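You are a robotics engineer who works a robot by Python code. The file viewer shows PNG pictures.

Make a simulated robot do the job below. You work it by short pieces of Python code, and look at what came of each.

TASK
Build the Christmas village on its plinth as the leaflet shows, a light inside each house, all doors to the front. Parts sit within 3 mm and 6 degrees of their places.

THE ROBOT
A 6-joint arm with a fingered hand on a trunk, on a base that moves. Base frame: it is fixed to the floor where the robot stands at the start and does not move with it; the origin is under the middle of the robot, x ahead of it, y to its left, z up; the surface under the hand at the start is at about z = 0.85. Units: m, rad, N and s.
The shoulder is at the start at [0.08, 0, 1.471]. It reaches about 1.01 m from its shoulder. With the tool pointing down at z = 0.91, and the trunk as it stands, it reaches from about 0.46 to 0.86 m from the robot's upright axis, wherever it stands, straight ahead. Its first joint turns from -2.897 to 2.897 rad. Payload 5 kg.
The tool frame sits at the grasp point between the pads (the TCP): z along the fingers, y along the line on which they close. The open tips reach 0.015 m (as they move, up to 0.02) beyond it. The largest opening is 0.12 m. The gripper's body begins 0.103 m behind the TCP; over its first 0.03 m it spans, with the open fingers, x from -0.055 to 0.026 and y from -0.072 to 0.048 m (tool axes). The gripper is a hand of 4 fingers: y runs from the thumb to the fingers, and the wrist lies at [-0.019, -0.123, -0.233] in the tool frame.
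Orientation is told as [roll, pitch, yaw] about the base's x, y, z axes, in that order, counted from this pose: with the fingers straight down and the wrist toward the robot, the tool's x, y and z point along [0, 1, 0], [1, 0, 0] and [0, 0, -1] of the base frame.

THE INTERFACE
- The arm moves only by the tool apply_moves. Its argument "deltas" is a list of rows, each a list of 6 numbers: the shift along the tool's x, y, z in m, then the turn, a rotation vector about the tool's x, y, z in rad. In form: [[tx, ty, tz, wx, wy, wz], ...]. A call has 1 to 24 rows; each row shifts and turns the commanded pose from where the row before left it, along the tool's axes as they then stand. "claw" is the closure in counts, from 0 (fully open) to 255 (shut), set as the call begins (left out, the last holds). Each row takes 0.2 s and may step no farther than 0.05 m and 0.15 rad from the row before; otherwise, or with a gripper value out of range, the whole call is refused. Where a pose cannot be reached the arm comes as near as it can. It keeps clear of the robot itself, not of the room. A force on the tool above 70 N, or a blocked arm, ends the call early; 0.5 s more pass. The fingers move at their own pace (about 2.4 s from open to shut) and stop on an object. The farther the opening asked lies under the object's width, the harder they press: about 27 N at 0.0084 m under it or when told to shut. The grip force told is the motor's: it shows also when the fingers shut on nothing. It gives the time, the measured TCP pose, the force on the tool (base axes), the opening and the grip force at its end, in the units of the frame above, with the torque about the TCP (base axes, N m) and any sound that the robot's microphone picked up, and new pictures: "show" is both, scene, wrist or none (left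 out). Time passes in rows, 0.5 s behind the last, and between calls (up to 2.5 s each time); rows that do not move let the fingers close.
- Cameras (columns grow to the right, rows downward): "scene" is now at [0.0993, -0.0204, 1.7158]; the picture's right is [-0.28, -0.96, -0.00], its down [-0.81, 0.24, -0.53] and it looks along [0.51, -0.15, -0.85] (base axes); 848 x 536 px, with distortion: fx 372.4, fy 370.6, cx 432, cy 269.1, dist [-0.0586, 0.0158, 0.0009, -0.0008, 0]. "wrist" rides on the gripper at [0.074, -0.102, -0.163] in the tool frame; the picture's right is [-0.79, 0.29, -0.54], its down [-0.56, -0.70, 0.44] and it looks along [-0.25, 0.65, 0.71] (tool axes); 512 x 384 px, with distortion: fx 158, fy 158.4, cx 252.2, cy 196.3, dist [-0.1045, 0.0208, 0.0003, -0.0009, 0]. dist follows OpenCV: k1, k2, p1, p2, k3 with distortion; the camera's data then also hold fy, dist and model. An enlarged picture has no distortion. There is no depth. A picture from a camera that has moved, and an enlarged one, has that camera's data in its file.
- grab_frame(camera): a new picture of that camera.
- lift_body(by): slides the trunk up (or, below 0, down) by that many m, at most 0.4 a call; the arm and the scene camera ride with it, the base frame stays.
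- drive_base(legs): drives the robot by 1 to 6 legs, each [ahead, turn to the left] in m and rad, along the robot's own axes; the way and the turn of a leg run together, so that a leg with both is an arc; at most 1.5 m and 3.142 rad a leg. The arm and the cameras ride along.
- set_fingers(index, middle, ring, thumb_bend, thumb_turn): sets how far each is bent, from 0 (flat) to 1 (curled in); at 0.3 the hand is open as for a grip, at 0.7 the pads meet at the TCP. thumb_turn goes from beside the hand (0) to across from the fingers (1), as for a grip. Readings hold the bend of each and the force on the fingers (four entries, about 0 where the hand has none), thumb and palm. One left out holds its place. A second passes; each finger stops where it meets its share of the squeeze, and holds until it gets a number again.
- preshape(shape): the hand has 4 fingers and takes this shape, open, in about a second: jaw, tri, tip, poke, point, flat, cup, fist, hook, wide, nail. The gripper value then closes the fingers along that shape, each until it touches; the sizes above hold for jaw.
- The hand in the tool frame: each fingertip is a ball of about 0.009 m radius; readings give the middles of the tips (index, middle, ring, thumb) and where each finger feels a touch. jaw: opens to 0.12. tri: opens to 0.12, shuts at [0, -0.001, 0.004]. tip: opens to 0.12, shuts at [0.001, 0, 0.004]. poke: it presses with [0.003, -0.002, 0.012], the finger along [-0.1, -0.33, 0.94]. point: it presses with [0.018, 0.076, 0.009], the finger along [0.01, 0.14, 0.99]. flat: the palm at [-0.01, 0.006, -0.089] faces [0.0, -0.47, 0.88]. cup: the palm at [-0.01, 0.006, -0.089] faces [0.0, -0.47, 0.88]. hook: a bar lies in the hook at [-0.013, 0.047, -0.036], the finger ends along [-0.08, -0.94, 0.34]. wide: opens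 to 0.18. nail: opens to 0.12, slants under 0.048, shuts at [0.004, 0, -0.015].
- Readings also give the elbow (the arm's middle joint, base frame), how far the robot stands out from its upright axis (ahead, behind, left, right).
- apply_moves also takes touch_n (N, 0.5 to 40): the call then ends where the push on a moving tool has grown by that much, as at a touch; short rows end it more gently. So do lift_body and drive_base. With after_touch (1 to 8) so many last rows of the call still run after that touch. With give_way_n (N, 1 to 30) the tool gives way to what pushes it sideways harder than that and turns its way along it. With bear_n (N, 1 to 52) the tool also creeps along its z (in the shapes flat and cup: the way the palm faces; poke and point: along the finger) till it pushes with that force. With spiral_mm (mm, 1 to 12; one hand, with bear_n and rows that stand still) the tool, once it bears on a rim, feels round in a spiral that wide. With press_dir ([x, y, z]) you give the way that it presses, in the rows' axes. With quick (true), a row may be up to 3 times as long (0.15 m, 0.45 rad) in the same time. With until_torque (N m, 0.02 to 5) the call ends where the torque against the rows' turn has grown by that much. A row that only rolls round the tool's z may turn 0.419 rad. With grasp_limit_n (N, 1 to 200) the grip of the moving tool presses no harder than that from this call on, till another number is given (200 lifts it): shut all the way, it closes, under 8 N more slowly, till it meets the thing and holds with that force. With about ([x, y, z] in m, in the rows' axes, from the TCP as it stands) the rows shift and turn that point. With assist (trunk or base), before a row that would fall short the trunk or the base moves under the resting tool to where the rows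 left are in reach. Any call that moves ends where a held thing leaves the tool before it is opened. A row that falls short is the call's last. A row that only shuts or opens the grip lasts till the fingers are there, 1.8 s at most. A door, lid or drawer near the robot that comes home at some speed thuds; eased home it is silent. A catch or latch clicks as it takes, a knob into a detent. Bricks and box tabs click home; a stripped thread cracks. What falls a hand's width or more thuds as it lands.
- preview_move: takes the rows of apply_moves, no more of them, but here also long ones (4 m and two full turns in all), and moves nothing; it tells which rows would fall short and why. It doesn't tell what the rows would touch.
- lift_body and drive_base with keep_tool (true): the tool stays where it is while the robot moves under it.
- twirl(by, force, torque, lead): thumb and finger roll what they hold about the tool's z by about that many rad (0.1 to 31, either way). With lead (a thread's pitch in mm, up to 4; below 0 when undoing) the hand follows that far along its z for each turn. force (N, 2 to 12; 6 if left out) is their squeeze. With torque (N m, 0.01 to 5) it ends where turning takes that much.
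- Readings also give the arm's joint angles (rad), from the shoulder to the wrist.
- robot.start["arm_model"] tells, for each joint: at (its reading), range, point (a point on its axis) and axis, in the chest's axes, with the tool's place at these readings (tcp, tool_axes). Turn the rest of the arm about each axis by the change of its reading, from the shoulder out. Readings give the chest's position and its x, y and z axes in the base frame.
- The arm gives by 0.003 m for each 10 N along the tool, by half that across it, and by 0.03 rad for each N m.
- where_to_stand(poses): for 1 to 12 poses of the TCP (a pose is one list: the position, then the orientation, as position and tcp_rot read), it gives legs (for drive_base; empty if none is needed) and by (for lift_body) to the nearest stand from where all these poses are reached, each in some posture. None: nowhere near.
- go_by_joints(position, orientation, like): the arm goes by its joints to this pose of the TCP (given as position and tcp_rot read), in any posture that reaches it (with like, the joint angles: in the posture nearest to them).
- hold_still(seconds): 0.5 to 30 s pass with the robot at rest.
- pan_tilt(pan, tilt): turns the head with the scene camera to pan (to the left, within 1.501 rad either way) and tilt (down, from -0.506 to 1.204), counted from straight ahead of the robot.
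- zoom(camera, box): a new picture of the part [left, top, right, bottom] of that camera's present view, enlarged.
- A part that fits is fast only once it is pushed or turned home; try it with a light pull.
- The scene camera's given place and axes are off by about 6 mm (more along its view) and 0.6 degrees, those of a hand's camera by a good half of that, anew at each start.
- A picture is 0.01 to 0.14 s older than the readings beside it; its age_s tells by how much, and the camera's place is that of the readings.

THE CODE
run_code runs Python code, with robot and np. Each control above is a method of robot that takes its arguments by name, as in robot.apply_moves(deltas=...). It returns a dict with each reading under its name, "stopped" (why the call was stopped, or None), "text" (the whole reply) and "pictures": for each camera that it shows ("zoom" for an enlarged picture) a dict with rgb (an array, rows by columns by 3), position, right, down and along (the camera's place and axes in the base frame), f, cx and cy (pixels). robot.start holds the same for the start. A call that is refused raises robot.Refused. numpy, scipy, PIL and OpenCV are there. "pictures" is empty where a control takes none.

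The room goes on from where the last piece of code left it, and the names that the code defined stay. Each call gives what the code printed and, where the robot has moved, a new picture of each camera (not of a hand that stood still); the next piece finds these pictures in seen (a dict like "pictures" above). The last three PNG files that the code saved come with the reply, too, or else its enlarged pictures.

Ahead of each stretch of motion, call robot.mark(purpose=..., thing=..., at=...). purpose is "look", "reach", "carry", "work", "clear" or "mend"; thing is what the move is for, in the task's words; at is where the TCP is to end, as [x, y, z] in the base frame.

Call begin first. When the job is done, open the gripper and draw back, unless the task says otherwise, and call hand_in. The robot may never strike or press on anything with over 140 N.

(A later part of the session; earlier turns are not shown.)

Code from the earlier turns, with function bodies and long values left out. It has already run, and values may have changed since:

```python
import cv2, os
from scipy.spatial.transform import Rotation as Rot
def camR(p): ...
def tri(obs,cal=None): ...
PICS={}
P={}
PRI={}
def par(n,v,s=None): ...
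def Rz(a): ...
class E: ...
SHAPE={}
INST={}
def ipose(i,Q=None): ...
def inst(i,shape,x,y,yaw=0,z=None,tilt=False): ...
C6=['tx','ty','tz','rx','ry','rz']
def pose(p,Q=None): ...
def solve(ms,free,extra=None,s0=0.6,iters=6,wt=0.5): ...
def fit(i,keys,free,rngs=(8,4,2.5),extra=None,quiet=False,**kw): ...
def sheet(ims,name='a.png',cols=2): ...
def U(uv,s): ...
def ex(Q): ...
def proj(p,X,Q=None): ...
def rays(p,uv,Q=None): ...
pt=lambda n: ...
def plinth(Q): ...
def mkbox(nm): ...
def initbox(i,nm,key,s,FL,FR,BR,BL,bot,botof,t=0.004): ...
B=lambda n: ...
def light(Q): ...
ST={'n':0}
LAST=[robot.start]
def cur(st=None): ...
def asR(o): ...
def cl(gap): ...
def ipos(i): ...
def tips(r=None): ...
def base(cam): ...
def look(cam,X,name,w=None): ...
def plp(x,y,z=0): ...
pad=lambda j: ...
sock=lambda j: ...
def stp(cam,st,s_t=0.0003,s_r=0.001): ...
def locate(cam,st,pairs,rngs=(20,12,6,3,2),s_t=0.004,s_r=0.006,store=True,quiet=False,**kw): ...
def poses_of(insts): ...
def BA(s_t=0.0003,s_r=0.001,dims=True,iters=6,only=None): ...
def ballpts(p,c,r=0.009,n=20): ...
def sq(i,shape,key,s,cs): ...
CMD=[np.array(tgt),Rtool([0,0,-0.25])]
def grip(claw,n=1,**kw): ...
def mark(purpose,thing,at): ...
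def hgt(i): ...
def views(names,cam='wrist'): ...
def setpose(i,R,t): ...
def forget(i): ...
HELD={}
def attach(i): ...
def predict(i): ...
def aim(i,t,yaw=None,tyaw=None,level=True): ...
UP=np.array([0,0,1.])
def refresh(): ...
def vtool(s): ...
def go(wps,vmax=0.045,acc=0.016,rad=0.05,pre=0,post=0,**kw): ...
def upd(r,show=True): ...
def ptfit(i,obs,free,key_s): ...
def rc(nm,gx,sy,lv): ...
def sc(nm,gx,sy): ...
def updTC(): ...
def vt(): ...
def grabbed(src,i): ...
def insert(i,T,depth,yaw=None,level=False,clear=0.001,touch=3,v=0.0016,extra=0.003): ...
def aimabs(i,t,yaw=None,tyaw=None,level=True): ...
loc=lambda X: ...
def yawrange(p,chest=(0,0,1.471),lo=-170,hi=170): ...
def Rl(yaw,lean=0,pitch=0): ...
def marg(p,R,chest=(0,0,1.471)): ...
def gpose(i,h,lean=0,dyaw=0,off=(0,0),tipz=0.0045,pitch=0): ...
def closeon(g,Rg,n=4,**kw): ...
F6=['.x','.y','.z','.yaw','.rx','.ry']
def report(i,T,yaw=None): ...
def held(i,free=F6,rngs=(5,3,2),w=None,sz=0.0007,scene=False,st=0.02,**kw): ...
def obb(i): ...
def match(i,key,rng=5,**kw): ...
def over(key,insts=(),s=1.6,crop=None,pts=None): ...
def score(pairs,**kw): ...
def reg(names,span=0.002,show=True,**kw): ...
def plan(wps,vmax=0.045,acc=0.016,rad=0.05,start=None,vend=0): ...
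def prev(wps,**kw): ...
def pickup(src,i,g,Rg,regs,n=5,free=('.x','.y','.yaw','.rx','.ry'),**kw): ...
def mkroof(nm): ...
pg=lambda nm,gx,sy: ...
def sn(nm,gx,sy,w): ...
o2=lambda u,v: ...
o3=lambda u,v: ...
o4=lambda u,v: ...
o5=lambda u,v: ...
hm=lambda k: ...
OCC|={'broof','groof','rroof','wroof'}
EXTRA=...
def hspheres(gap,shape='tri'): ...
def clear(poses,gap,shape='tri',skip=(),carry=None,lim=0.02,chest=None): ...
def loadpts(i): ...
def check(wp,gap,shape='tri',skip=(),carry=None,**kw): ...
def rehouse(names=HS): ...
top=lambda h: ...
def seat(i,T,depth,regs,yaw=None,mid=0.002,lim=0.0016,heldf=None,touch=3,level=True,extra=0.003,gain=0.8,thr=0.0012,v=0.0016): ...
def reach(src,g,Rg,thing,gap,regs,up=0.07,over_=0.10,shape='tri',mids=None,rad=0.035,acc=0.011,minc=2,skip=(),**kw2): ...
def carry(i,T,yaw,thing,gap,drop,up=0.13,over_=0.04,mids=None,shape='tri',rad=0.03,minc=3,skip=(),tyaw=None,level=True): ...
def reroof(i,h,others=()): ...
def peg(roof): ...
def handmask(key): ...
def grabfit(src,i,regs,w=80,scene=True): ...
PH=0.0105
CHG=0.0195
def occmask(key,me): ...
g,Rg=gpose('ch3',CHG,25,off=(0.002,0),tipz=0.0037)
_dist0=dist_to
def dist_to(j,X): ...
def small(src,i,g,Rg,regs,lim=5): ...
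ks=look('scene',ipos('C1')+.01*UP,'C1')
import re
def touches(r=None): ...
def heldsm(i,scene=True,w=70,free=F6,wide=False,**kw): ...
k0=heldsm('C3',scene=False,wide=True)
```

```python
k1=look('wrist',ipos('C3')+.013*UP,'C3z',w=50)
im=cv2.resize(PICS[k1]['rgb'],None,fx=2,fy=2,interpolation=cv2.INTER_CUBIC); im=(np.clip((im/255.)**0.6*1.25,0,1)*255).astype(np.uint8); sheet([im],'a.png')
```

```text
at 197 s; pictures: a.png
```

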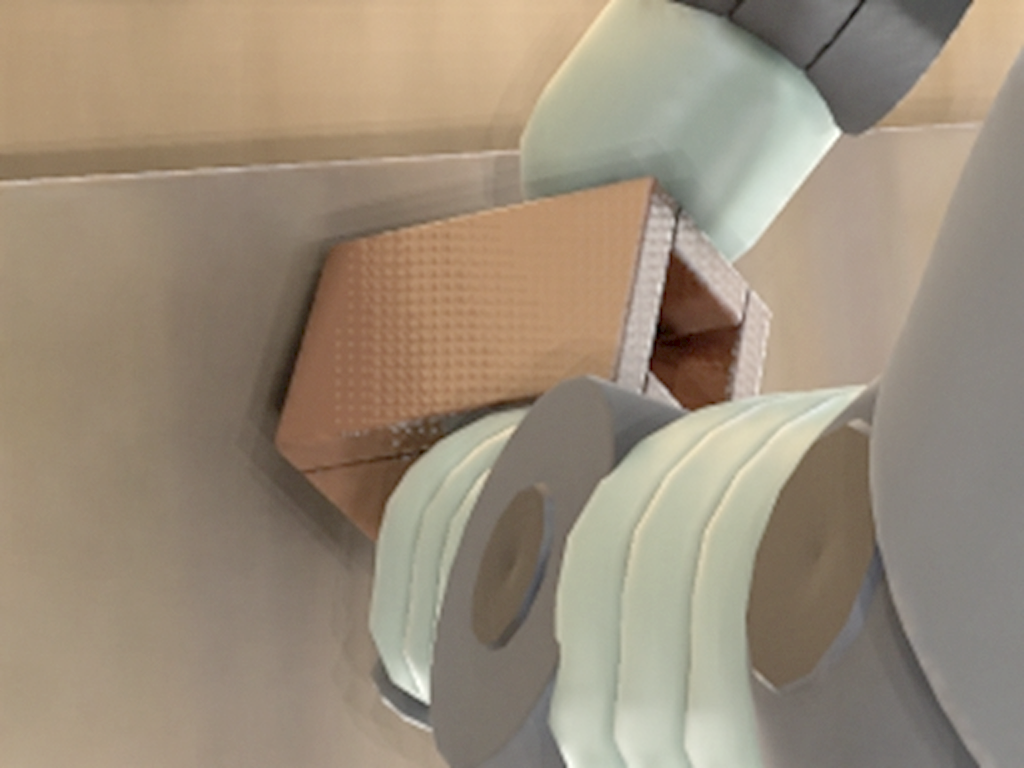

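```python
h=P['Ch.h']; c=lambda x,y,z:(lambda Q:(x,y,z)); a=.008;b=.0047
PRI['C3.rx']=(0,1);PRI['C3.ry']=(0,1);PRI['C3.z']=(P['zb']+.001,.0015)
ptfit('C3',[(k1,2,c(a,a,h),(654,178)),(k1,2,c(a,-a,h),(771,314)),(k1,2,c(a,a,0),(331,246)),(k1,2,c(-a,a,0),(275,444)),(k1,2,c(b,b,h),(673,243)),(k1,2,c(b,-b,h),(742,324)),(k1,2,c(-b,b,h),(650,371))],F6,0)
del PRI['C3.z']
im1=over(k1,['C3'],1.4)
PRI['C3.z']=(P['C3.z'],.001); fit('C3',[k1],F6,rngs=(3,2)); forget('C3'); del PRI['C3.z']
R_,t_=ipose('C3'); Ry=Rz(P['ch3.yaw']); print('axis in grasp frame',Ry.T@R_[:,2],'yaw',np.degrees(P['C3.yaw']-P['ch3.yaw']),(t_-ipos('ch3'))@Ry*1000); attach('C3')
sheet([im1,over(k1,['C3'],1.4)],'a.png')
```

```text
C3 rms 0.92 C3.x=0.7508(0.6) C3.y=0.1893(0.3) C3.z=0.8641(0.5) C3.yaw=0.5130(7.9) C3.rx=-0.0466(5.5) C3.ry=0.1164(8.0)
C3 n 54 med 0.43 .x=0.7500(0.4) .y=0.1898(0.2) .z=0.8647(0.4) .yaw=0.5268(9.0) .rx=-0.0405(5.0) .ry=0.1162(10.9)
axis in grasp frame [ 0.1216 -0.0164  0.9924] yaw 3.2640939025280846 [-0.755  -0.4212  1.5104]
in tool mm [ 6.3 -1.3 21.7]
at 197 s; pictures: a.png
```

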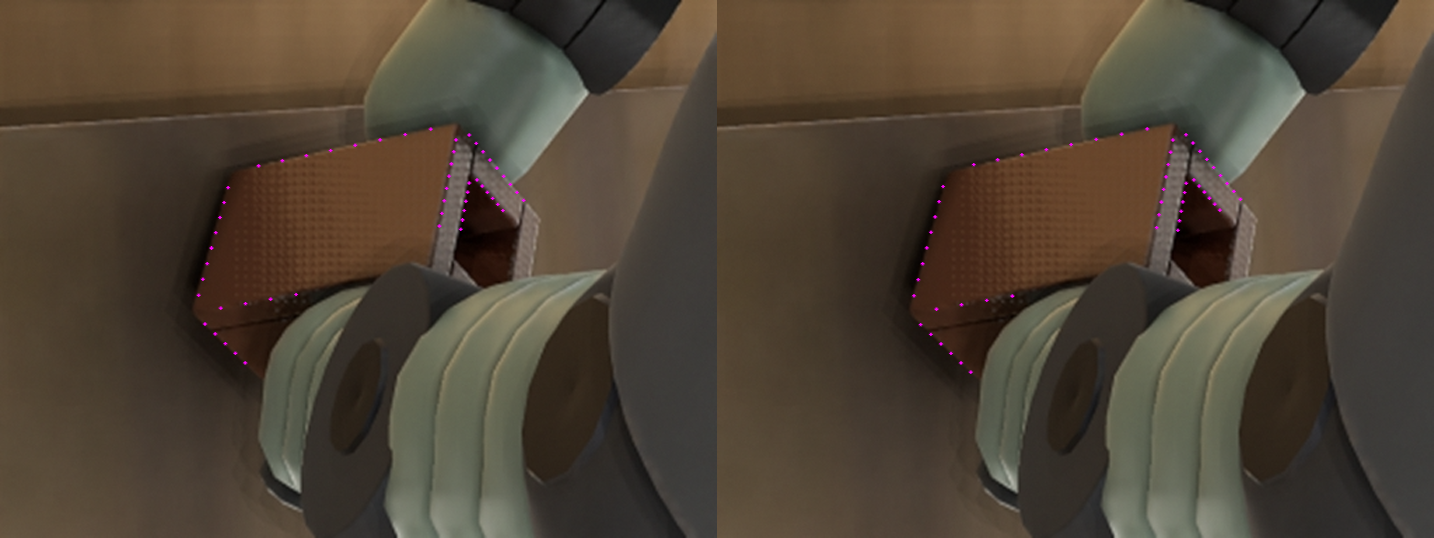

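```python
T=peg('Br')+PH*UP
carry('C3',T+0.007*UP,P['Br.yaw'],'second chimney',0.016,0.0175,up=0.08,over_=0.03,shape='tip',level=True,mids=lambda p,R:[(np.array([0.60,-0.13,1.085]),R)],rad=[0.05,0.08,0.018],minc=1)
RG=['Br','Bl','Wr','Wh','so2','so3','Rd']
prs=reg(RG); k=heldsm('C3',wide=True); report('C3',T,P['Br.yaw'])
sheet([over(k,['C3','Br'],1.3),over(heldsm.ks[1],['C3','Br'],.92)],'a.png')
```

```text
18 every row is in reach
clearance {'Br': (13, 'load', 18)}
st75 t=201.3 pos [ 0.4656 -0.1815  1.0499] rot [-0.456 -0.13  -0.453] F [-0.4, -1.0, -0.7] gap 0.0106 grip 4.6 ff [4.6, 0.0, 0.0, 0.0, 4.5, 0.0] stop 
  | touch: [[0.002, 0.0091, 0.0042], -, -, [0.0006, -0.0074, 0.0055]]
   rows 18 read-cmd mm [-1.9 -0.1 -0.4] mrad [-6.6 -1.   0.6]
scores [137, 136, 136, 135, 117, 100, 89, 60, 44] locate wrist 75 n 325 med 0.56 [ 0.9229  0.4293 -0.0013  1.3114  1.5029 -1.4352] sd [0.17 0.2  0.16 0.69 0.89 0.77]
hs [60, 60, 60, 60, 60, 60, 60, 60] C3 n 92 med 0.27 .x=0.4672(0.1) .y=-0.1844(0.2) .z=1.0263(0.1) .yaw=-0.4592(9.2) .rx=-0.0261(6.6) .ry=-0.0205(6.9)
   moved in hand mm [ 0.36 -0.13 -0.84]
C3 err(back,left,up) mm [-1.04 -0.6   5.39] yaw deg -3.58 tilt deg [-0.92 -1.66]
at 201 s; pictures: scene, wrist, a.png
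```

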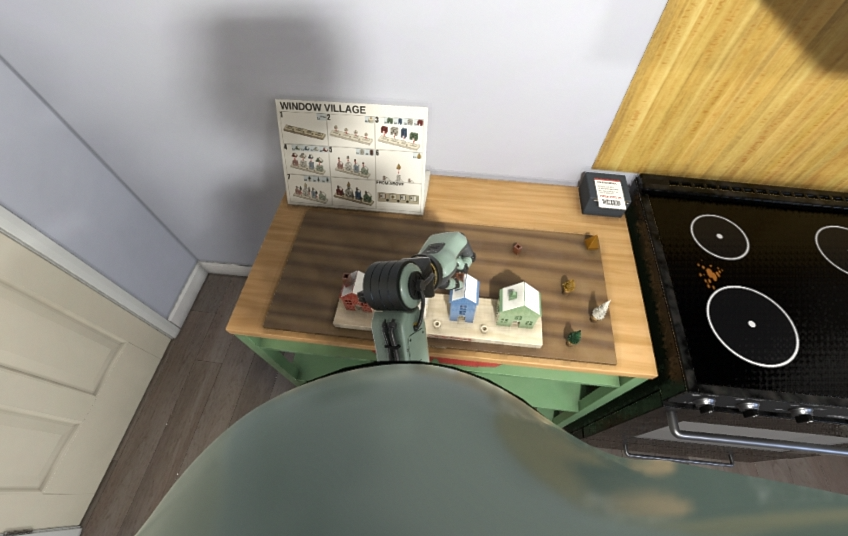

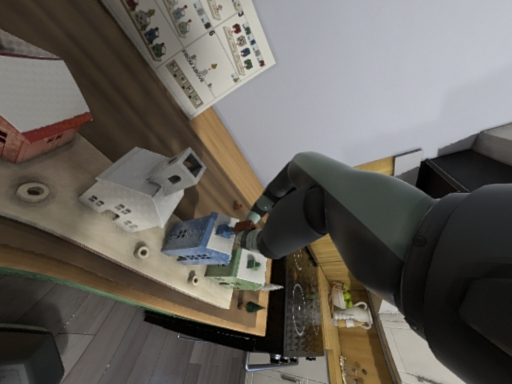

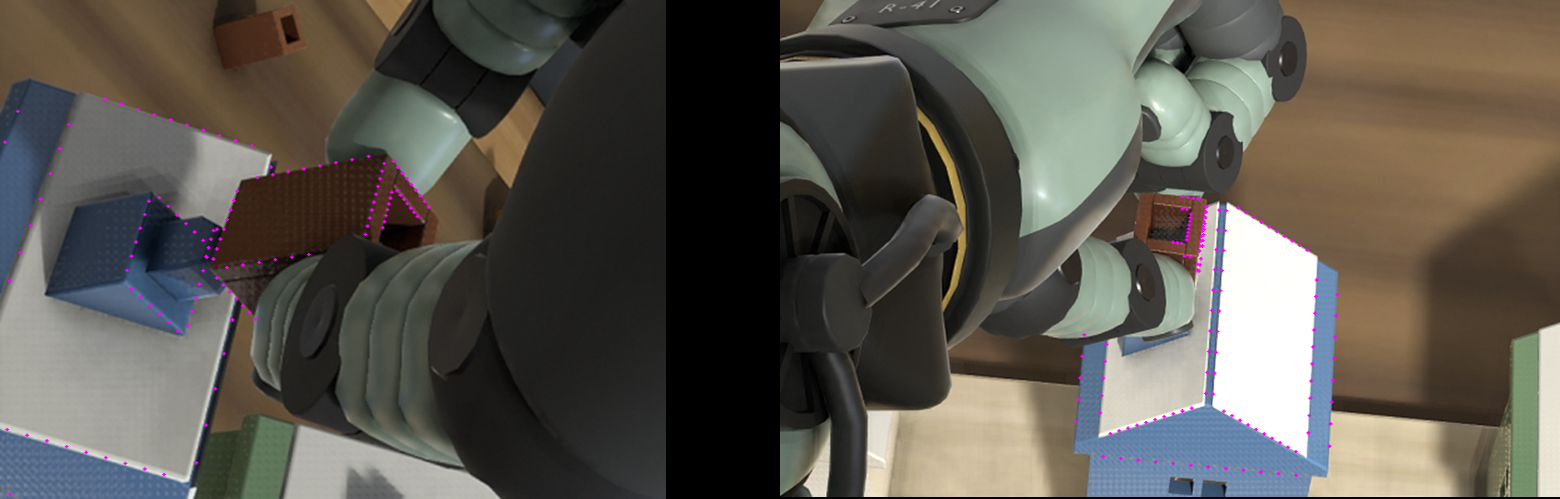

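```python
def retarget(rf):
    ks=[look('wrist',ipos(rf)+.02*UP,rf,w=110),look('scene',ipos(rf)+.02*UP,rf)]; p0=ipos(rf)
    fit(rf,ks,['.x','.y','.yaw'],rngs=(3,2),quiet=True); forget(rf); print('retarget',np.round((ipos(rf)-p0)*1000,2))
RG=['Br','Bl','so2','so3','G','Gr']
prs=reg(RG); retarget('Br'); T=peg('Br')+PH*UP; k=heldsm('C3'); report('C3',T,P['Br.yaw'])
k=seat('C3',T,PH,RG,yaw=P['Br.yaw']-0.008,heldf=lambda:heldsm('C3'),touch=2.5,gain=0.85)
sheet([over(k,['C3','Br'],1.3),over(heldsm.ks[1],['C3','Br'],.92)],'a.png')
```

```text
scores [159, 157, 157, 157, 156, 156, 102, 101, 95] locate wrist 75 n 319 med 0.51 [ 1.6092 -0.0072  0.7325 -1.103  -0.8328  1.0905] sd [0.28 0.25 0.25 0.88 1.03 0.79]
retarget [-0.16 -0.03  0.  ]
hs [61, 61, 61, 61, 38, 19] C3 n 91 med 0.28 .x=0.4671(0.1) .y=-0.1842(0.2) .z=1.0265(0.1) .yaw=-0.4746(8.5) .rx=-0.0185(6.6) .ry=-0.0150(6.8)
   moved in hand mm [ 0.06  0.56 -0.51]
C3 err(back,left,up) mm [-1.08 -0.37  5.51] yaw deg -4.48 tilt deg [-0.64 -1.2 ]
in tool mm [ 8.8 -0.6 21.9]
st76 t=203.9 pos [ 0.4686 -0.1811  1.047 ] rot [-0.444 -0.11  -0.387] F [0.8, 0.0, 0.1] gap 0.0115 grip 5.0 ff [4.5, 0.0, 0.1, 0.0, 4.5, 0.0] stop 
  | touch: [[0.0027, 0.0092, 0.0041], -, -, [0.0016, -0.0073, 0.0045]]
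   rows 12 read-cmd mm [-0.   0.8  0.2] mrad [-5.4 -3.6 -2.1]
scores [161, 161, 161, 160, 160, 160, 148, 122, 104] locate wrist 76 n 311 med 0.47 [ 1.7438 -0.3145  0.3326 -0.8121 -1.2074  2.4925] sd [0.28 0.24 0.24 0.89 1.03 0.76]
hs [50, 50, 43, 35, 32, 18] C3 n 77 med 0.33 .x=0.4694(0.1) .y=-0.1838(0.2) .z=1.0244(0.1) .yaw=-0.3935(9.7) .rx=-0.0164(7.1) .ry=-0.0045(8.5)
   moved in hand mm [-0.26 -0.09  0.45]
C3 err(back,left,up) mm [0.91 0.87 3.43] yaw deg 0.63 tilt deg [-0.77 -0.6 ]
in tool mm [ 7.7 -0.7 21.4]
st77 t=206.8 pos [ 0.4678 -0.1813  1.033 ] rot [-0.444 -0.111 -0.395] F [0.7, 1.0, 0.8] gap 0.0117 grip 4.6 ff [4.7, 0.0, 0.0, 0.0, 4.6, 0.1] stop stopped in row 12: the force on the tool changed by as much as was asked
  | touch: [[0.0012, 0.0092, 0.0042], -, -, [0.0002, -0.0068, 0.0037]]
   rows 12 read-cmd mm [0.2 1.  0. ] mrad [-5.8 -4.5  0.8]
scores [140, 136, 134, 133, 133, 132, 131, 131, 123] locate wrist 77 n 292 med 0.50 [ 0.1724  0.6356 -0.0078  1.2853  1.3077 -0.8487] sd [0.29 0.24 0.24 0.9  1.08 0.77]
hs [53, 50, 50, 50, 27, 25] C3 n 80 med 0.28 .x=0.4682(0.1) .y=-0.1847(0.2) .z=1.0102(0.1) .yaw=-0.3815(9.5) .rx=-0.0067(7.1) .ry=0.0054(8.2)
   moved in hand mm [ 0.1  -0.61 -0.07]
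C3 err(back,left,up) mm [  0.12  -0.42 -10.79] yaw deg 1.31 tilt deg [-0.47  0.13]
at 207 s; pictures: scene, wrist, a.png
```

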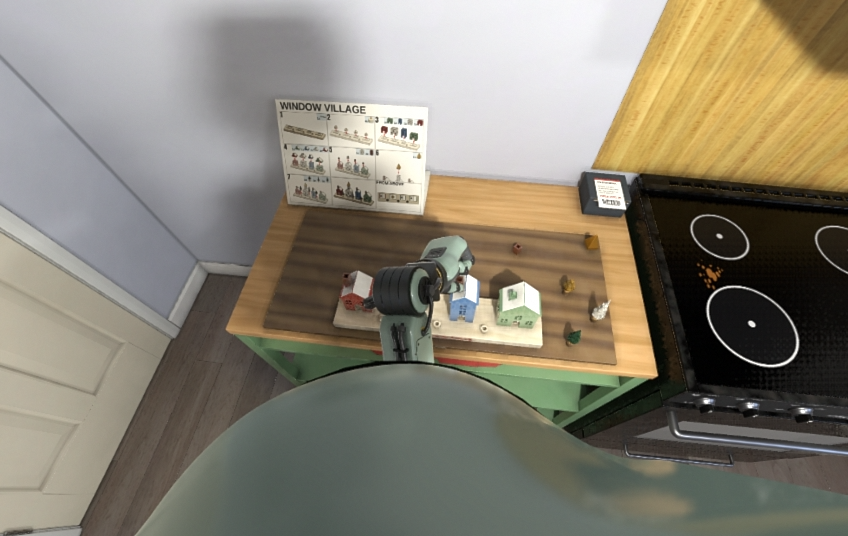

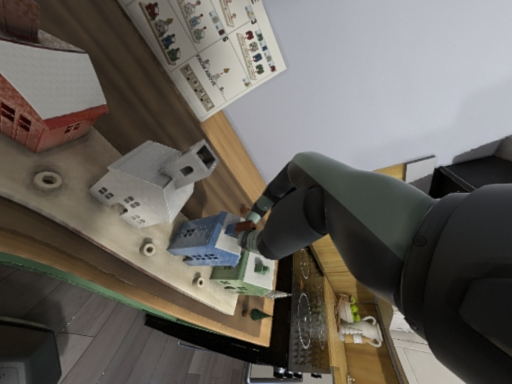

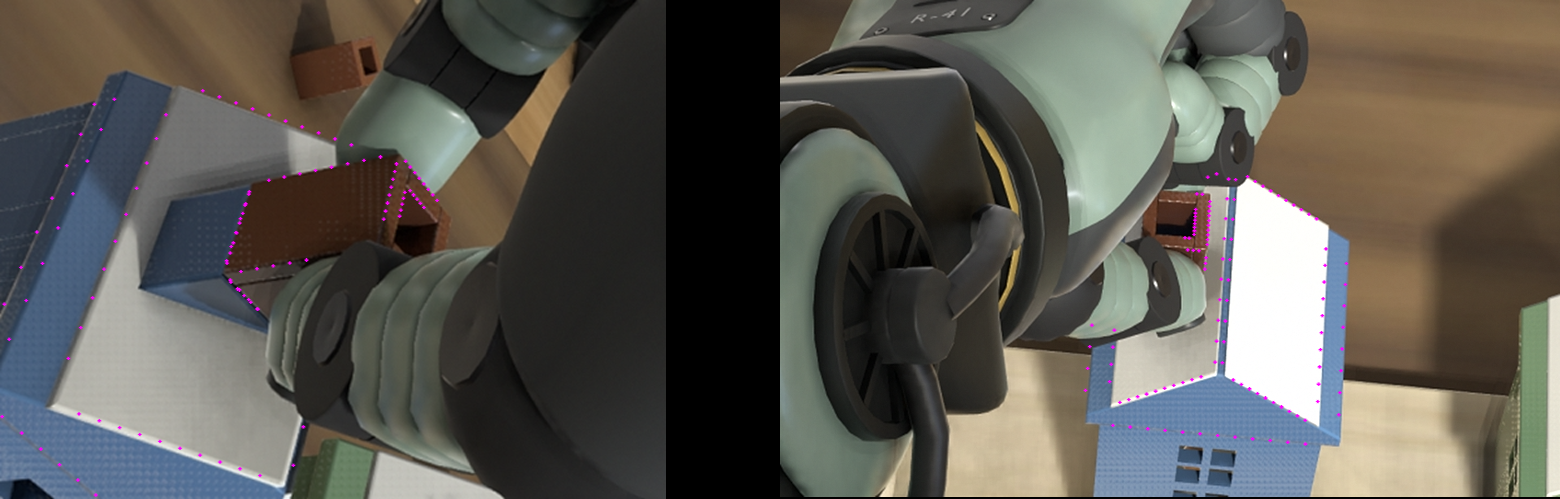

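```python
del HELD['C3']
def reach2(src,g,Rg,thing,gap,regs,hov=0.018,**kw):
    mark('reach',thing,g); _mark=globals()['mark']; globals()['mark']=lambda *a:None
    try: prs,d=reach(src,g+hov*UP,Rg,thing,gap,regs,shape='tip',**kw)
    finally: globals()['mark']=_mark
    p,R=vt(); d=g-p; assert np.hypot(*d[:2])<0.006; d[:2]*=0.85; Rn=Rg@R.T@CMD[1]
    go([(CMD[0]+d*[1,1,0.4],Rn),(CMD[0]+d,Rn)],vmax=0.006,acc=0.003,rad=0.003)
    prs=reg([src]+regs); d=g-vt()[0]; print('g-vt in tool',d@Rg*1000); return prs,d
g,Rg=gpose('ch2',CHG,25,off=(0.0005,0),tipz=0.0037)
prs,d=reach2('ch2',g,Rg,'third chimney',0.036,['G','Gr'],up=0.045,over_=0.12,rad=[0.02,0.07],acc=0.009,minc=1)
ks=look('scene',ipos('C3')+.01*UP,'C3'); kk=look('wrist',np.array([0.559,-0.612,0.885]),'spire',w=70)
sheet([over(prs[0][1],['ch2'],1.3),over(ks,['C3','Br','To'],.92)]+([over(kk,[],1.3)] if kk else []),'a.png')
```

```text
14 every row is in reach
clearance {'C3': (8, 'fing', 0), 'Br': (7, 'thumb', 0)}
st78 t=211.2 pos [ 0.603  -0.4044  0.9045] rot [-0.438  0.    -1.109] F [-0.2, 0.7, 0.4] gap 0.0359 grip 0.1 ff [0.0, 0.1, 0.1, 0.0, 0.0, 0.0] stop 
   rows 15 read-cmd mm [-0.   0.3  0.5] mrad [-0.7  1.5 -2.1]
scores [79, 79, 79, 79, 55, 51, 46, 45, 35] locate wrist 78 n 111 med 0.24 [-0.1165 -0.2341 -1.3876 -1.033  -0.1364  0.0255] sd [0.56 0.57 0.67 2.59 2.54 2.55]
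g-vt [ 0.0444 -1.3098 -1.7493] [ 0.8309 -3.8672  2.2842]
st79 t=212.7 pos [ 0.6027 -0.405   0.8845] rot [-0.433 -0.004 -1.106] F [0.7, -0.2, 0.3] gap 0.0359 grip 0.0 ff [0.0, 0.0, 0.0, 0.0, 0.0, 0.1] stop 
   rows 6 read-cmd mm [-0.3  0.8  0.2] mrad [-2.9 -0.9 -1.3]
scores [72, 72, 72, 51, 50, 42, 39, 38, 15] locate wrist 79 n 104 med 0.23 [-0.0551 -0.3485 -0.1196 -0.3827  0.8224 -0.0882] sd [0.54 0.55 0.64 2.6  2.56 2.56]
g-vt in tool [-1.2675  0.424   0.1729]
at 213 s; pictures: scene, wrist, a.png
```

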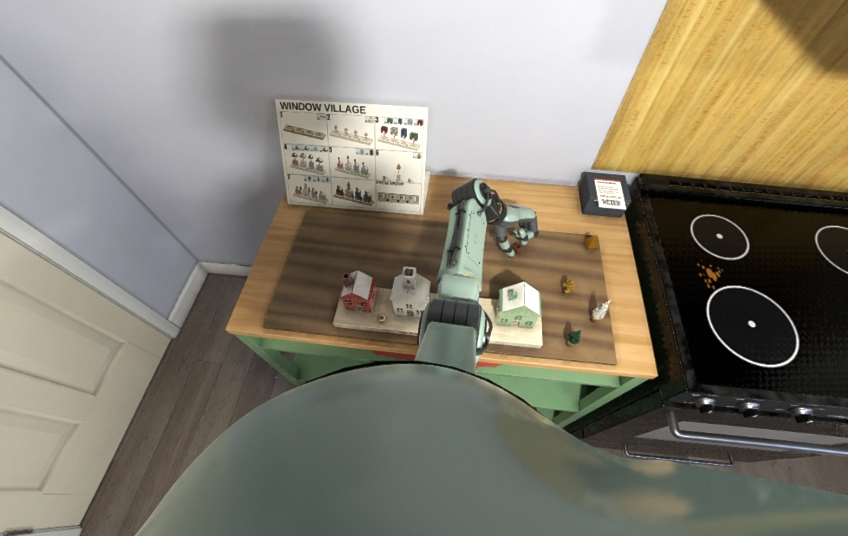

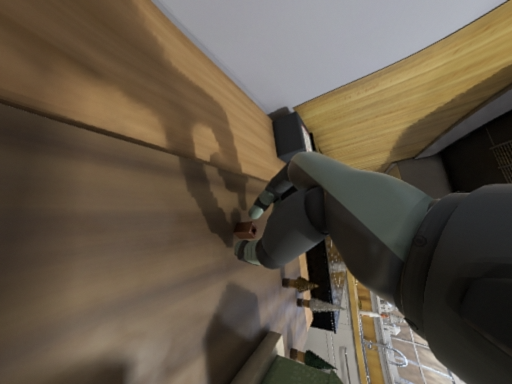

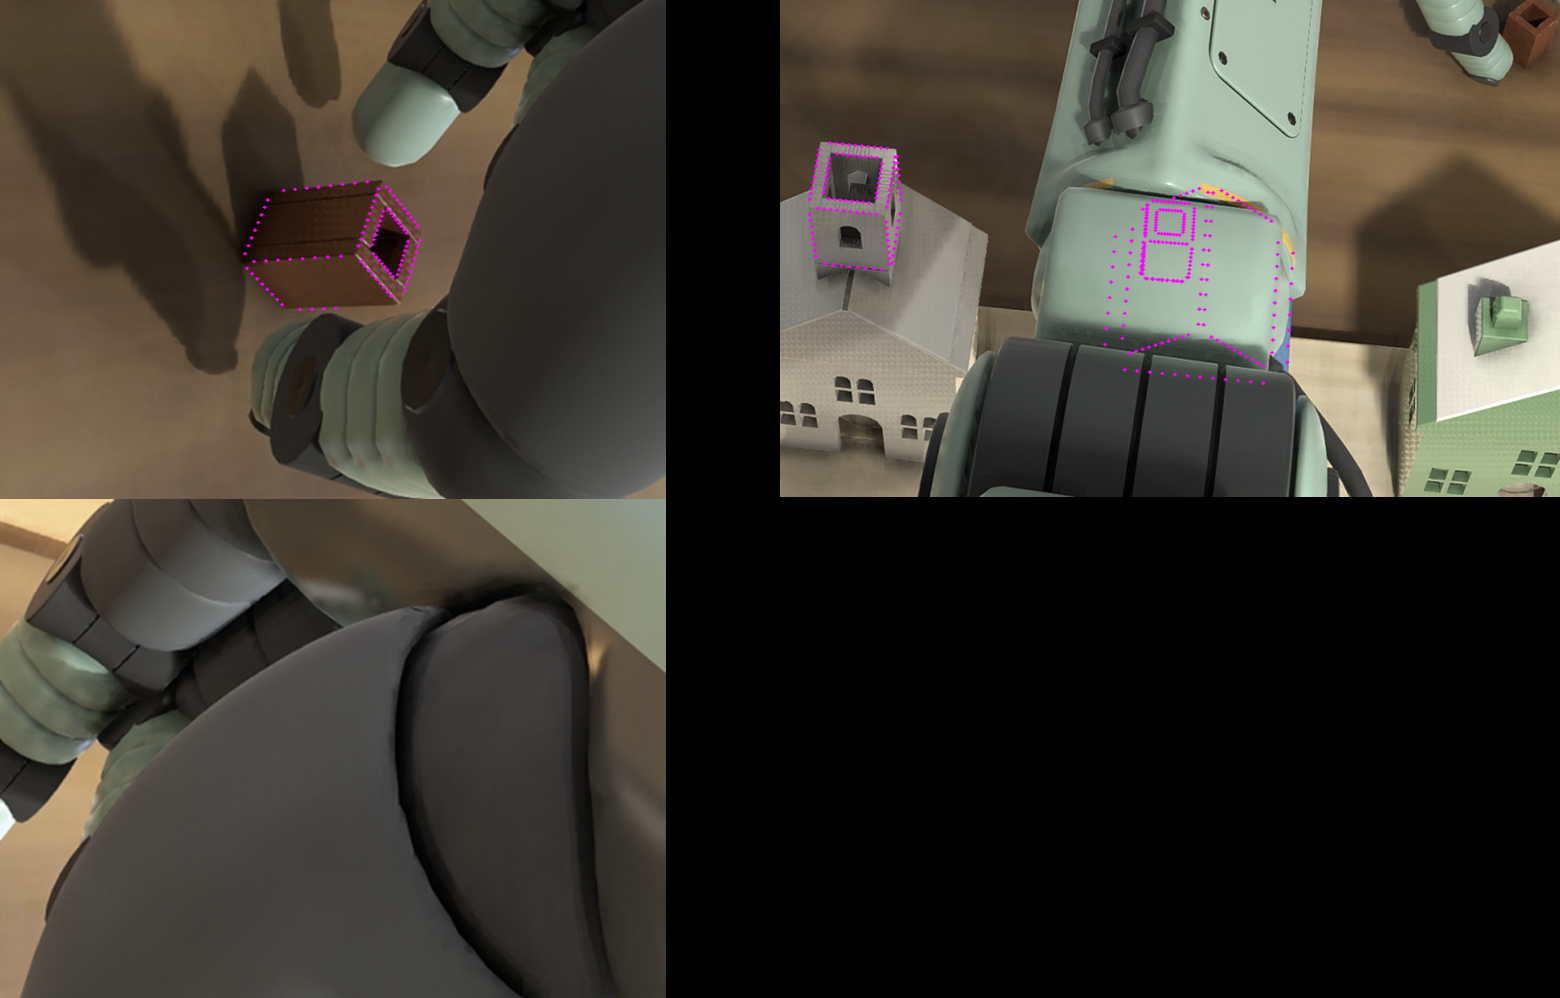

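```python
look('wrist',np.array([0.4468,-0.4765,0.9]),'tgold',w=70); look('wrist',np.array([0.3561,-0.5087,0.91]),'twhite',w=70); look('wrist',np.array([0.3166,-0.4207,0.9]),'tgreen',w=80)
def small(src,i,lim=5,**kw):
    r=grip(255,grasp_limit_n=lim); assert r['grip_force']>2 and r['finger_gap']>0.006,r['text']
    a=f"wrist@{ST['n']-1}."; ks=stp('wrist',ST['n']); base('wrist')
    # the arm stood still: carry the camera pose over from the last station
    o0,Ra=pose(PICS[f"W{ST['n']-1}"]); w=base('wrist'); Rg_=camR(w); c=np.r_[Rg_.T@(o0-np.array(w['position'])),Rot.from_matrix(Rg_.T@Ra).as_rotvec()]-np.array([P['wrist.'+k] for k in C6]); P.update(zip(ks,map(float,c)))
    INST[i]=INST[src]; setpose(i,*ipose(src)); OCC.discard(src); attach(i); OCC.add(i)
    k=heldsm(i,wide=True,**kw); attach(i); print('tilt',np.degrees([P[i+'.rx'],P[i+'.ry']])); return k
k0=small('ch2','C2'); im0=over(k0,['C2'],1.2)
T=peg('Gr')+PH*UP
carry('C2',T+0.007*UP,P['Gr.yaw'],'third chimney',0.016,0.0175,up=0.15,over_=0.03,shape='tip',level=True,rad=[0.08,0.018],minc=1)
RG=['Gr','G','Bl','so2','so3','Br']
prs=reg(RG); retarget('Gr'); T=peg('Gr')+PH*UP; k=heldsm('C2',wide=True); report('C2',T,P['Gr.yaw'])
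sheet([im0,over(k,['C2','Gr'],1.2),over(heldsm.ks[1],['C2','Gr'],.72)],'a.png',3)
```

```text
st80 t=214.4 pos [ 0.6027 -0.4051  0.8846] rot [-0.432 -0.005 -1.105] F [0.6, 0.4, -0.1] gap 0.0125 grip 4.7 ff [4.9, 0.0, 0.0, 0.1, 4.8, 0.1] stop 
  | mean force: [0.03, 0.23, -0.02] | touch: [[0.0024, 0.008, 0.0047], -, -, [0.0003, -0.008, 0.0044]]
   tips [[0.0025, 0.0138, 0.005], [-0.012, -0.0039, -0.0611], [-0.0335, -0.0077, -0.0716], [-0.0001, -0.0157, 0.0033]]
in tool mm [ 8.  -0.8 19.9]
hs [82, 82, 82, 82, 82, 82, 82, 82] C2 n 132 med 0.31 .x=0.6014(0.1) .y=-0.4044(0.1) .z=0.8637(0.1) .yaw=-1.0575(8.0) .rx=0.0578(6.4) .ry=0.0140(4.7)
   moved in hand mm [0.06 0.61 0.59]
in tool mm [ 8.  -1.3 19.3]
tilt [3.3097 0.8015]
13 every row is in reach
clearance {'Gr': (12, 'load', 13)}
st81 t=217.5 pos [ 0.4234 -0.2907  1.0317] rot [-0.446 -0.063 -0.453] F [0.2, 0.0, -0.5] gap 0.013 grip 5.7 ff [5.0, 0.1, 0.1, 0.0, 4.9, 0.1] stop 
  | touch: [[0.0018, 0.008, 0.0052], -, -, [0.001, -0.008, 0.0043]]
   rows 13 read-cmd mm [1.2 1.5 0.3] mrad [-0.1 -0.6 -5.3]
scores [159, 158, 157, 155, 152, 146, 134, 123, 105] locate wrist 81 n 298 med 0.43 [-0.4397 -0.6588 -0.4343 -1.8601  3.4394 -1.0239] sd [0.13 0.17 0.15 0.71 0.72 0.6 ]
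retarget [-0.09  0.    0.  ]
hs [40, 40, 40, 40, 40, 40, 40, 40] C2 n 58 med 0.28 .x=0.4220(0.1) .y=-0.2939(0.3) .z=1.0100(0.2) .yaw=-0.4069(11.4) .rx=-0.0133(7.7) .ry=0.0076(8.9)
   moved in hand mm [0.08 0.63 0.45]
C2 err(back,left,up) mm [-0.04  1.23  7.38] yaw deg -0.53 tilt deg [-0.87  0.11]
at 218 s; pictures: scene, wrist, a.png
```

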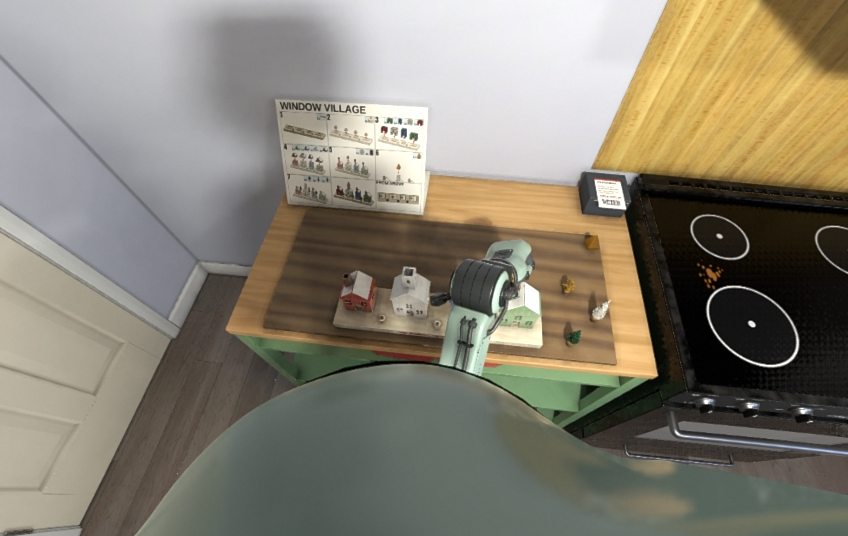

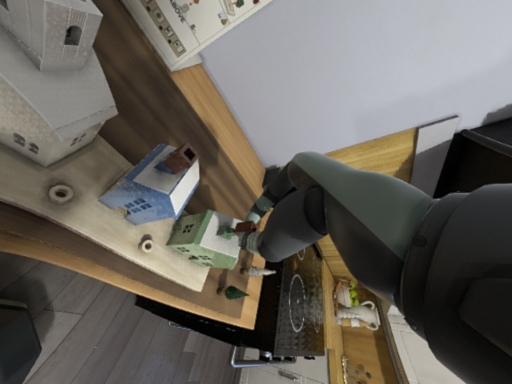

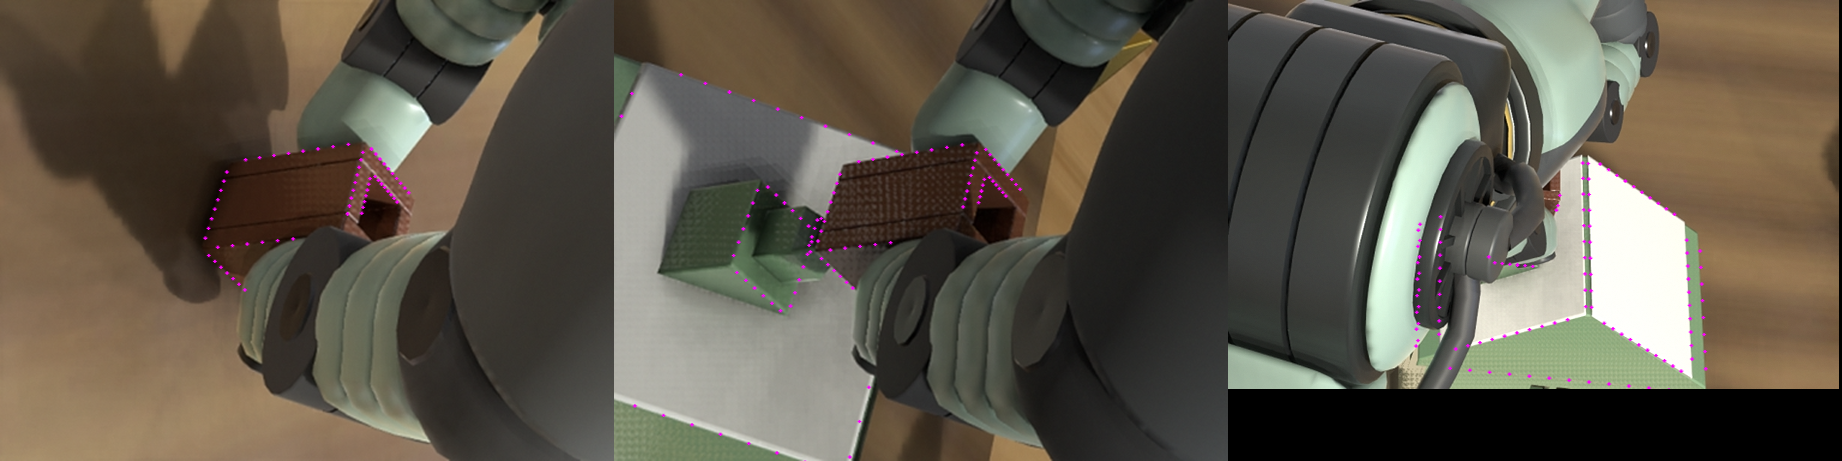

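```python
hf=lambda:heldsm('C2',scene=False)
k=hf(); report('C2',T,P['Gr.yaw'])
k=seat('C2',T,PH,RG,yaw=P['Gr.yaw'],heldf=hf,touch=2.5,gain=0.85,thr=0.0008)
sheet([over(k,['C2','Gr'],1.3),over('w79_tgold',[],1.3),over('w79_twhite',[],1.3),over('w51_tgold',[],1.3)],'a.png')
```

```text
hs [38, 38, 38, 38, 22, 20] C2 n 55 med 0.28 .x=0.4221(0.2) .y=-0.2945(0.7) .z=1.0095(0.6) .yaw=-0.4039(11.8) .rx=-0.0063(11.6) .ry=0.0114(10.0)
   moved in hand mm [ 0.24 -0.02 -0.07]
C2 err(back,left,up) mm [0.36 0.7  6.87] yaw deg -0.35 tilt deg [-0.58  0.46]
in tool mm [ 6.  -0.9 21.8]
st82 t=218.7 pos [ 0.4208 -0.2933  1.0261] rot [-0.434 -0.068 -0.443] F [0.2, 0.3, -0.1] gap 0.0126 grip 4.5 ff [4.7, 0.1, 0.0, 0.0, 4.6, 0.0] stop 
  | touch: [[0.0021, 0.0079, 0.0052], -, -, [0.0009, -0.0076, 0.0042]]
   rows 4 read-cmd mm [-0.6 -0.5 -0.5] mrad [ 2.3  1.1 -0.6]
scores [159, 159, 158, 157, 157, 111, 68, 62, 42] locate wrist 82 n 292 med 0.40 [-0.5806  0.3181  0.397  -2.6515  2.7608 -1.2247] sd [0.13 0.17 0.15 0.71 0.73 0.59]
hs [42, 41, 40, 34, 32, 26] C2 n 61 med 0.28 .x=0.4205(0.2) .y=-0.2956(0.7) .z=1.0043(0.5) .yaw=-0.3990(11.2) .rx=0.0035(10.2) .ry=-0.0019(9.7)
   moved in hand mm [ 0.13 -0.2  -0.26]
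C2 err(back,left,up) mm [-0.66 -0.95  1.74] yaw deg -0.07 tilt deg [ 0.23 -0.02]
in tool mm [ 7.1 -0.7 20.7]
st83 t=221.5 pos [ 0.423  -0.2914  1.0136] rot [-0.434 -0.068 -0.443] F [0.2, 0.0, 1.8] gap 0.0119 grip 5.1 ff [5.1, 0.0, 0.0, 0.0, 5.0, 0.0] stop stopped in row 11: the force on the tool changed by as much as was asked
  | touch: [[0.0022, 0.0078, 0.0044], -, -, [0.0007, -0.0082, 0.0038]]
   rows 11 read-cmd mm [0.7 0.9 0. ] mrad [ 2.3  1.1 -1.9]
scores [108, 107, 103, 93, 81, 81, 56, 53, 40] locate wrist 83 n 261 med 0.59 [ 0.0052  0.1696 -0.1408 -1.6387  4.3607 -1.0434] sd [0.15 0.19 0.18 0.86 0.87 0.69]
hs [36, 36, 31, 28, 27, 20] C2 n 48 med 0.24 .x=0.4212(0.2) .y=-0.2930(0.7) .z=0.9930(0.6) .yaw=-0.4195(12.2) .rx=0.0152(12.1) .ry=0.0097(10.8)
   moved in hand mm [-0.54  1.57  0.58]
C2 err(back,left,up) mm [-1.13  1.75 -9.6 ] yaw deg -1.25 tilt deg [0.58 0.85]
at 221 s; pictures: scene, wrist, a.png
```

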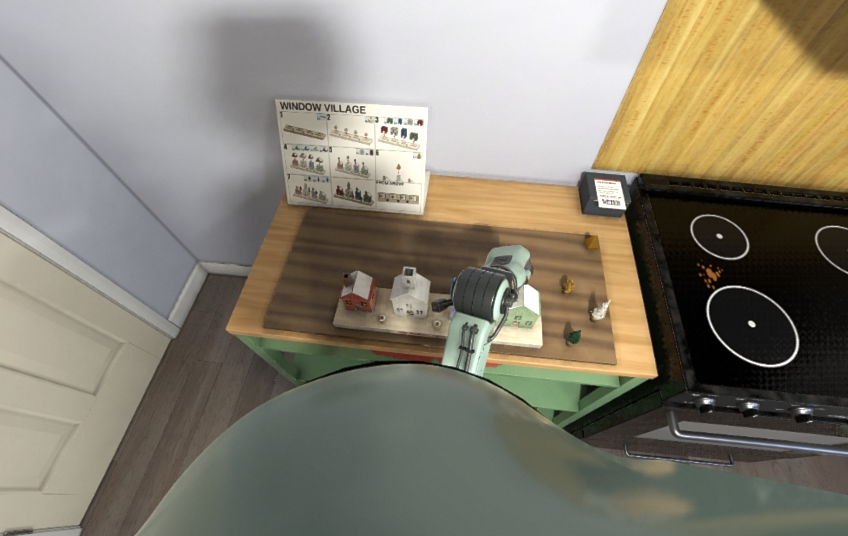

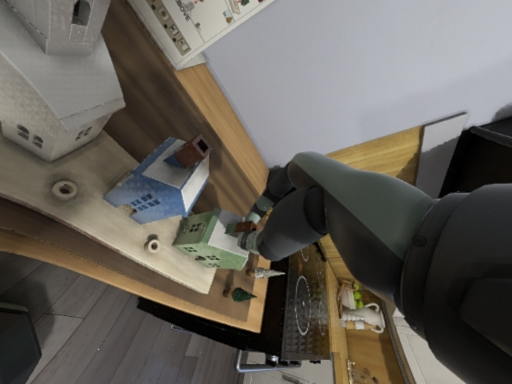

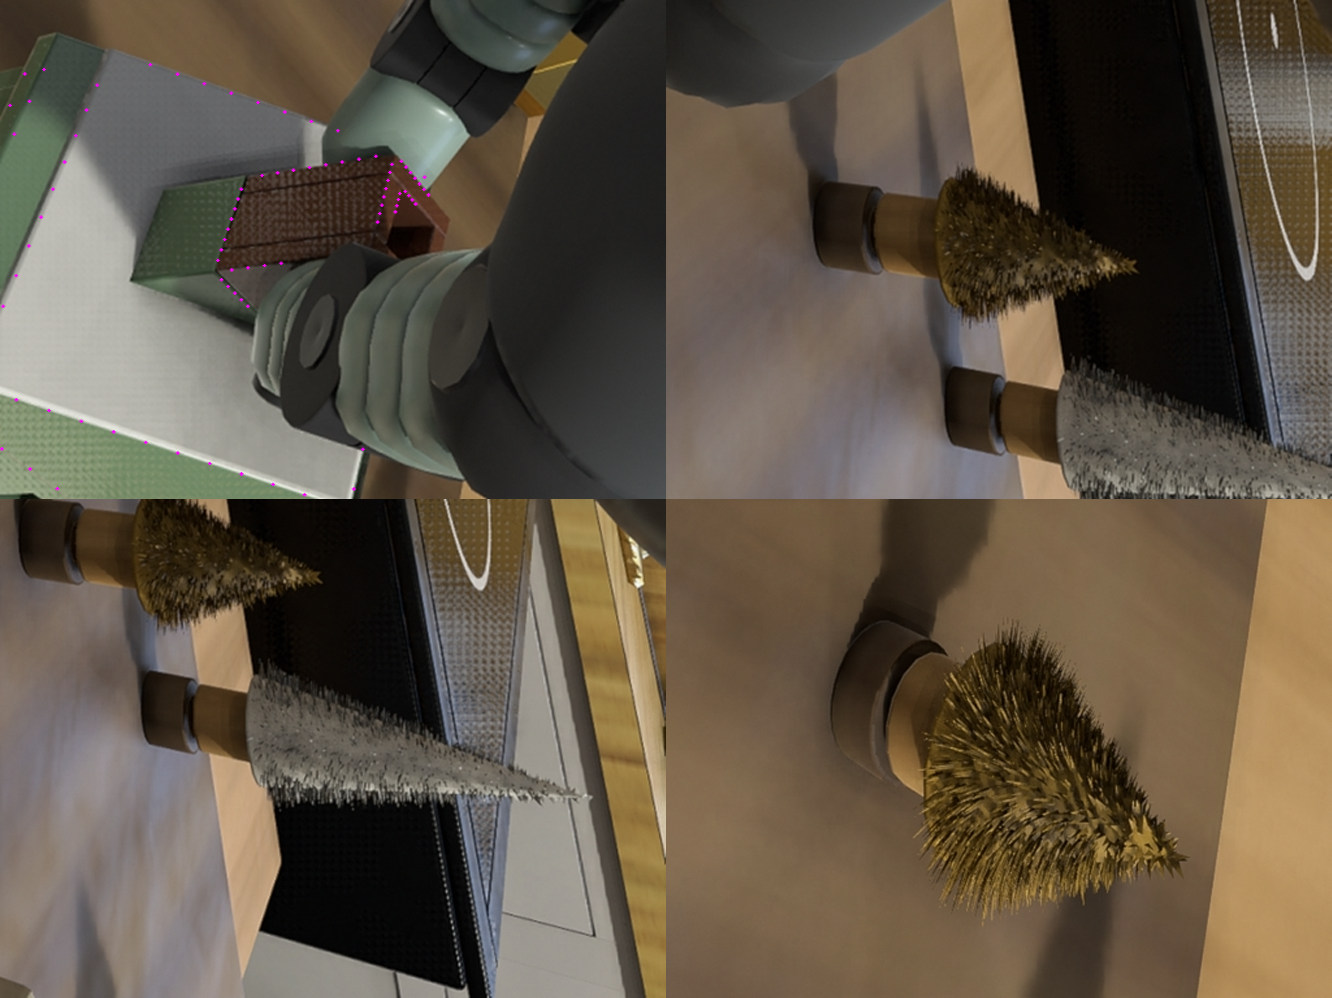

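```python
def spire(Q):
    e=E(); S,b,H=Q['Sp.dx'],Q['Sp.b'],Q['Sp.h']; a=Q['Sp.a']
    e.rect((0,0),S,S,0,top=False,tag='bot'); e.verts((0,0),S,S,0,b,n=3)
    C=[(1,1),(-1,1),(-1,-1),(1,-1)]; N=[np.array(n,float) for n in [(0,1,0),(-1,0,0),(0,-1,0),(1,0,0)]]; k=S/2/(H-b); Ns=[(n+[0,0,k])/np.hypot(1,k) for n in N]
    for i in range(4):
        c,d=C[i],C[(i+1)%4]
        e.seg((c[0]*S/2,c[1]*S/2,b),(d[0]*S/2,d[1]*S/2,b),Ns[i],tag='band'); e.seg((c[0]*S/2,c[1]*S/2,b),(c[0]*a,c[1]*a,H),Ns[i],Ns[i-1],n=14,lo=.06,hi=.94,tag='hip')
    return e
SHAPE['Sp']=spire; par('Sp.dx',.03);par('Sp.b',.007);par('Sp.h',.05);par('Sp.a',.0005)
inst('spire','Sp',0.559,-0.612,-0.25,z=0.87)
sp=lambda gx,sy,l:(lambda Q:(gx*Q['Sp.dx']/2,sy*Q['Sp.dx']/2,Q['Sp.b']*l)); ap=lambda Q:(0,0,Q['Sp.h'])
a='s2_wroof';b='w55_spire';o=lambda u,v:(u-717,v)
ptfit('spire',[(a,1.6,sp(-1,1,0),(991,378)),(a,1.6,sp(-1,-1,0),(1107,373)),(a,1.6,sp(-1,-1,1),(1117,357)),(a,1.6,sp(1,1,1),(972,267)),(a,1.6,sp(1,1,0),(961,287)),(a,1.6,ap,(1103,213)),
 (b,1.4,sp(1,1,0),o(921,150)),(b,1.4,sp(-1,1,0),o(931,293)),(b,1.4,sp(-1,-1,0),o(1026,380)),(b,1.4,sp(1,1,1),o(965,150)),(b,1.4,sp(-1,1,1),o(981,298)),(b,1.4,sp(-1,-1,1),o(1074,388)),(b,1.4,ap,o(1247,291)),('w14_wroof',1.5,ap,(1432-768,62))],['.x','.y','.z','.yaw','Sp.dx','Sp.b','Sp.h'],0)
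fit('spire',[a,'s21_spire','w14_wroof','w0_10'],['.x','.y','.z','.yaw','Sp.dx','Sp.b','Sp.h','Sp.a'],rngs=(3,2),mask=None); forget('spire'); P['Sp.dy']=P['Sp.dx']
print('plug',P['spire.z']-P['zb'])
# trees
for nm,obs in dict(gold=[('s2_trees',1.6,(570,50)),('w79_tgold',1.3,(1138-666,266)),('w51_tgold',1.3,(1186-666,860-499))],white=[('s2_trees',1.6,(968,267)),('w79_twhite',1.3,(591,798-499))],green=[('s2_trees',1.6,(653,588)),('w21_tgreen',1.5,(1409-848,287))]).items():
    X,e=tri([(PICS[k],U(uv,s)) for k,s,uv in obs]); print(nm,'tip',X,X[2]-P['zb'],np.round(np.array(e)*1000,1))
OC=set(OCC); OCC.clear(); sheet([over('s21_spire',['spire'],1),over('w14_wroof',['spire'],1.4)],'a.png'); OCC|=OC
for chest in (1.471,1.42):
  for dy in (0,-np.pi/2,np.pi/2):
    print(chest,round(P['spire.yaw']+dy,2),[ (l,pt,marg(*gpose('spire',0.006,l,dyaw=dy,pitch=pt),chest=(0,0,chest))) for l,pt in ((0,0),(15,0),(25,0))])
```

```text
spire rms 1.18 spire.x=0.5586(0.1) spire.y=-0.6124(0.3) spire.z=0.8696(0.2) spire.yaw=-0.2379(6.0) Sp.dx=0.0296(0.1) Sp.b=0.0091(0.2) Sp.h=0.0487(0.2)
spire n 163 med 0.27 .x=0.5586(0.1) .y=-0.6120(0.2) .z=0.8696(0.2) .yaw=-0.2385(5.7) Sp.dx=0.0297(0.2) Sp.b=0.0088(0.2) Sp.h=0.9798(7472.8) Sp.a=-0.3387(2698.6)
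plug 0.006420394352793846
gold tip [ 0.4454 -0.4756  0.9318] 0.06864405750170255 [0.5 0.4 0.7]
white tip [ 0.3558 -0.5075  0.971 ] 0.1078599283726932 [0.1 0.1]
green tip [ 0.3164 -0.4216  0.9465] 0.08337374684472132 [0. 0.]
1.471 -0.24 [(0, 0, 'e28.5 el0.21 w-0.77 r0.63'), (15, 0, 'e0.0 el0.37 w-0.66 r0.42'), (25, 0, 'e0.0 el0.67 w-0.66 r0.20')]
1.471 -1.81 [(0, 0, 'e22.9 el0.21 w-0.91 r-0.69'), (15, 0, 'e61.2 el0.21 w-1.07 r-0.74'), (25, 0, 'e88.1 el0.21 w-1.16 r-0.79')]
1.471 1.33 [(0, 0, 'e145.2 el0.21 w-1.44 r0.45'), (15, 0, 'e116.9 el0.21 w-1.37 r0.59'), (25, 0, 'e102.4 el0.21 w-1.33 r0.70')]
1.42 -0.24 [(0, 0, 'e10.0 el0.21 w-0.86 r0.60'), (15, 0, 'e0.0 el0.74 w-0.91 r0.32'), (25, 0, 'e0.0 el0.90 w-0.84 r0.16')]
1.42 -1.81 [(0, 0, 'e4.1 el0.21 w-0.99 r-0.66'), (15, 0, 'e43.8 el0.21 w-1.15 r-0.73'), (25, 0, 'e71.3 el0.21 w-1.23 r-0.78')]
1.42 1.33 [(0, 0, 'e131.0 el0.21 w-1.51 r0.45'), (15, 0, 'e101.5 el0.21 w-1.44 r0.59'), (25, 0, 'e86.1 el0.21 w-1.41 r0.70')]
at 221 s; pictures: a.png
```

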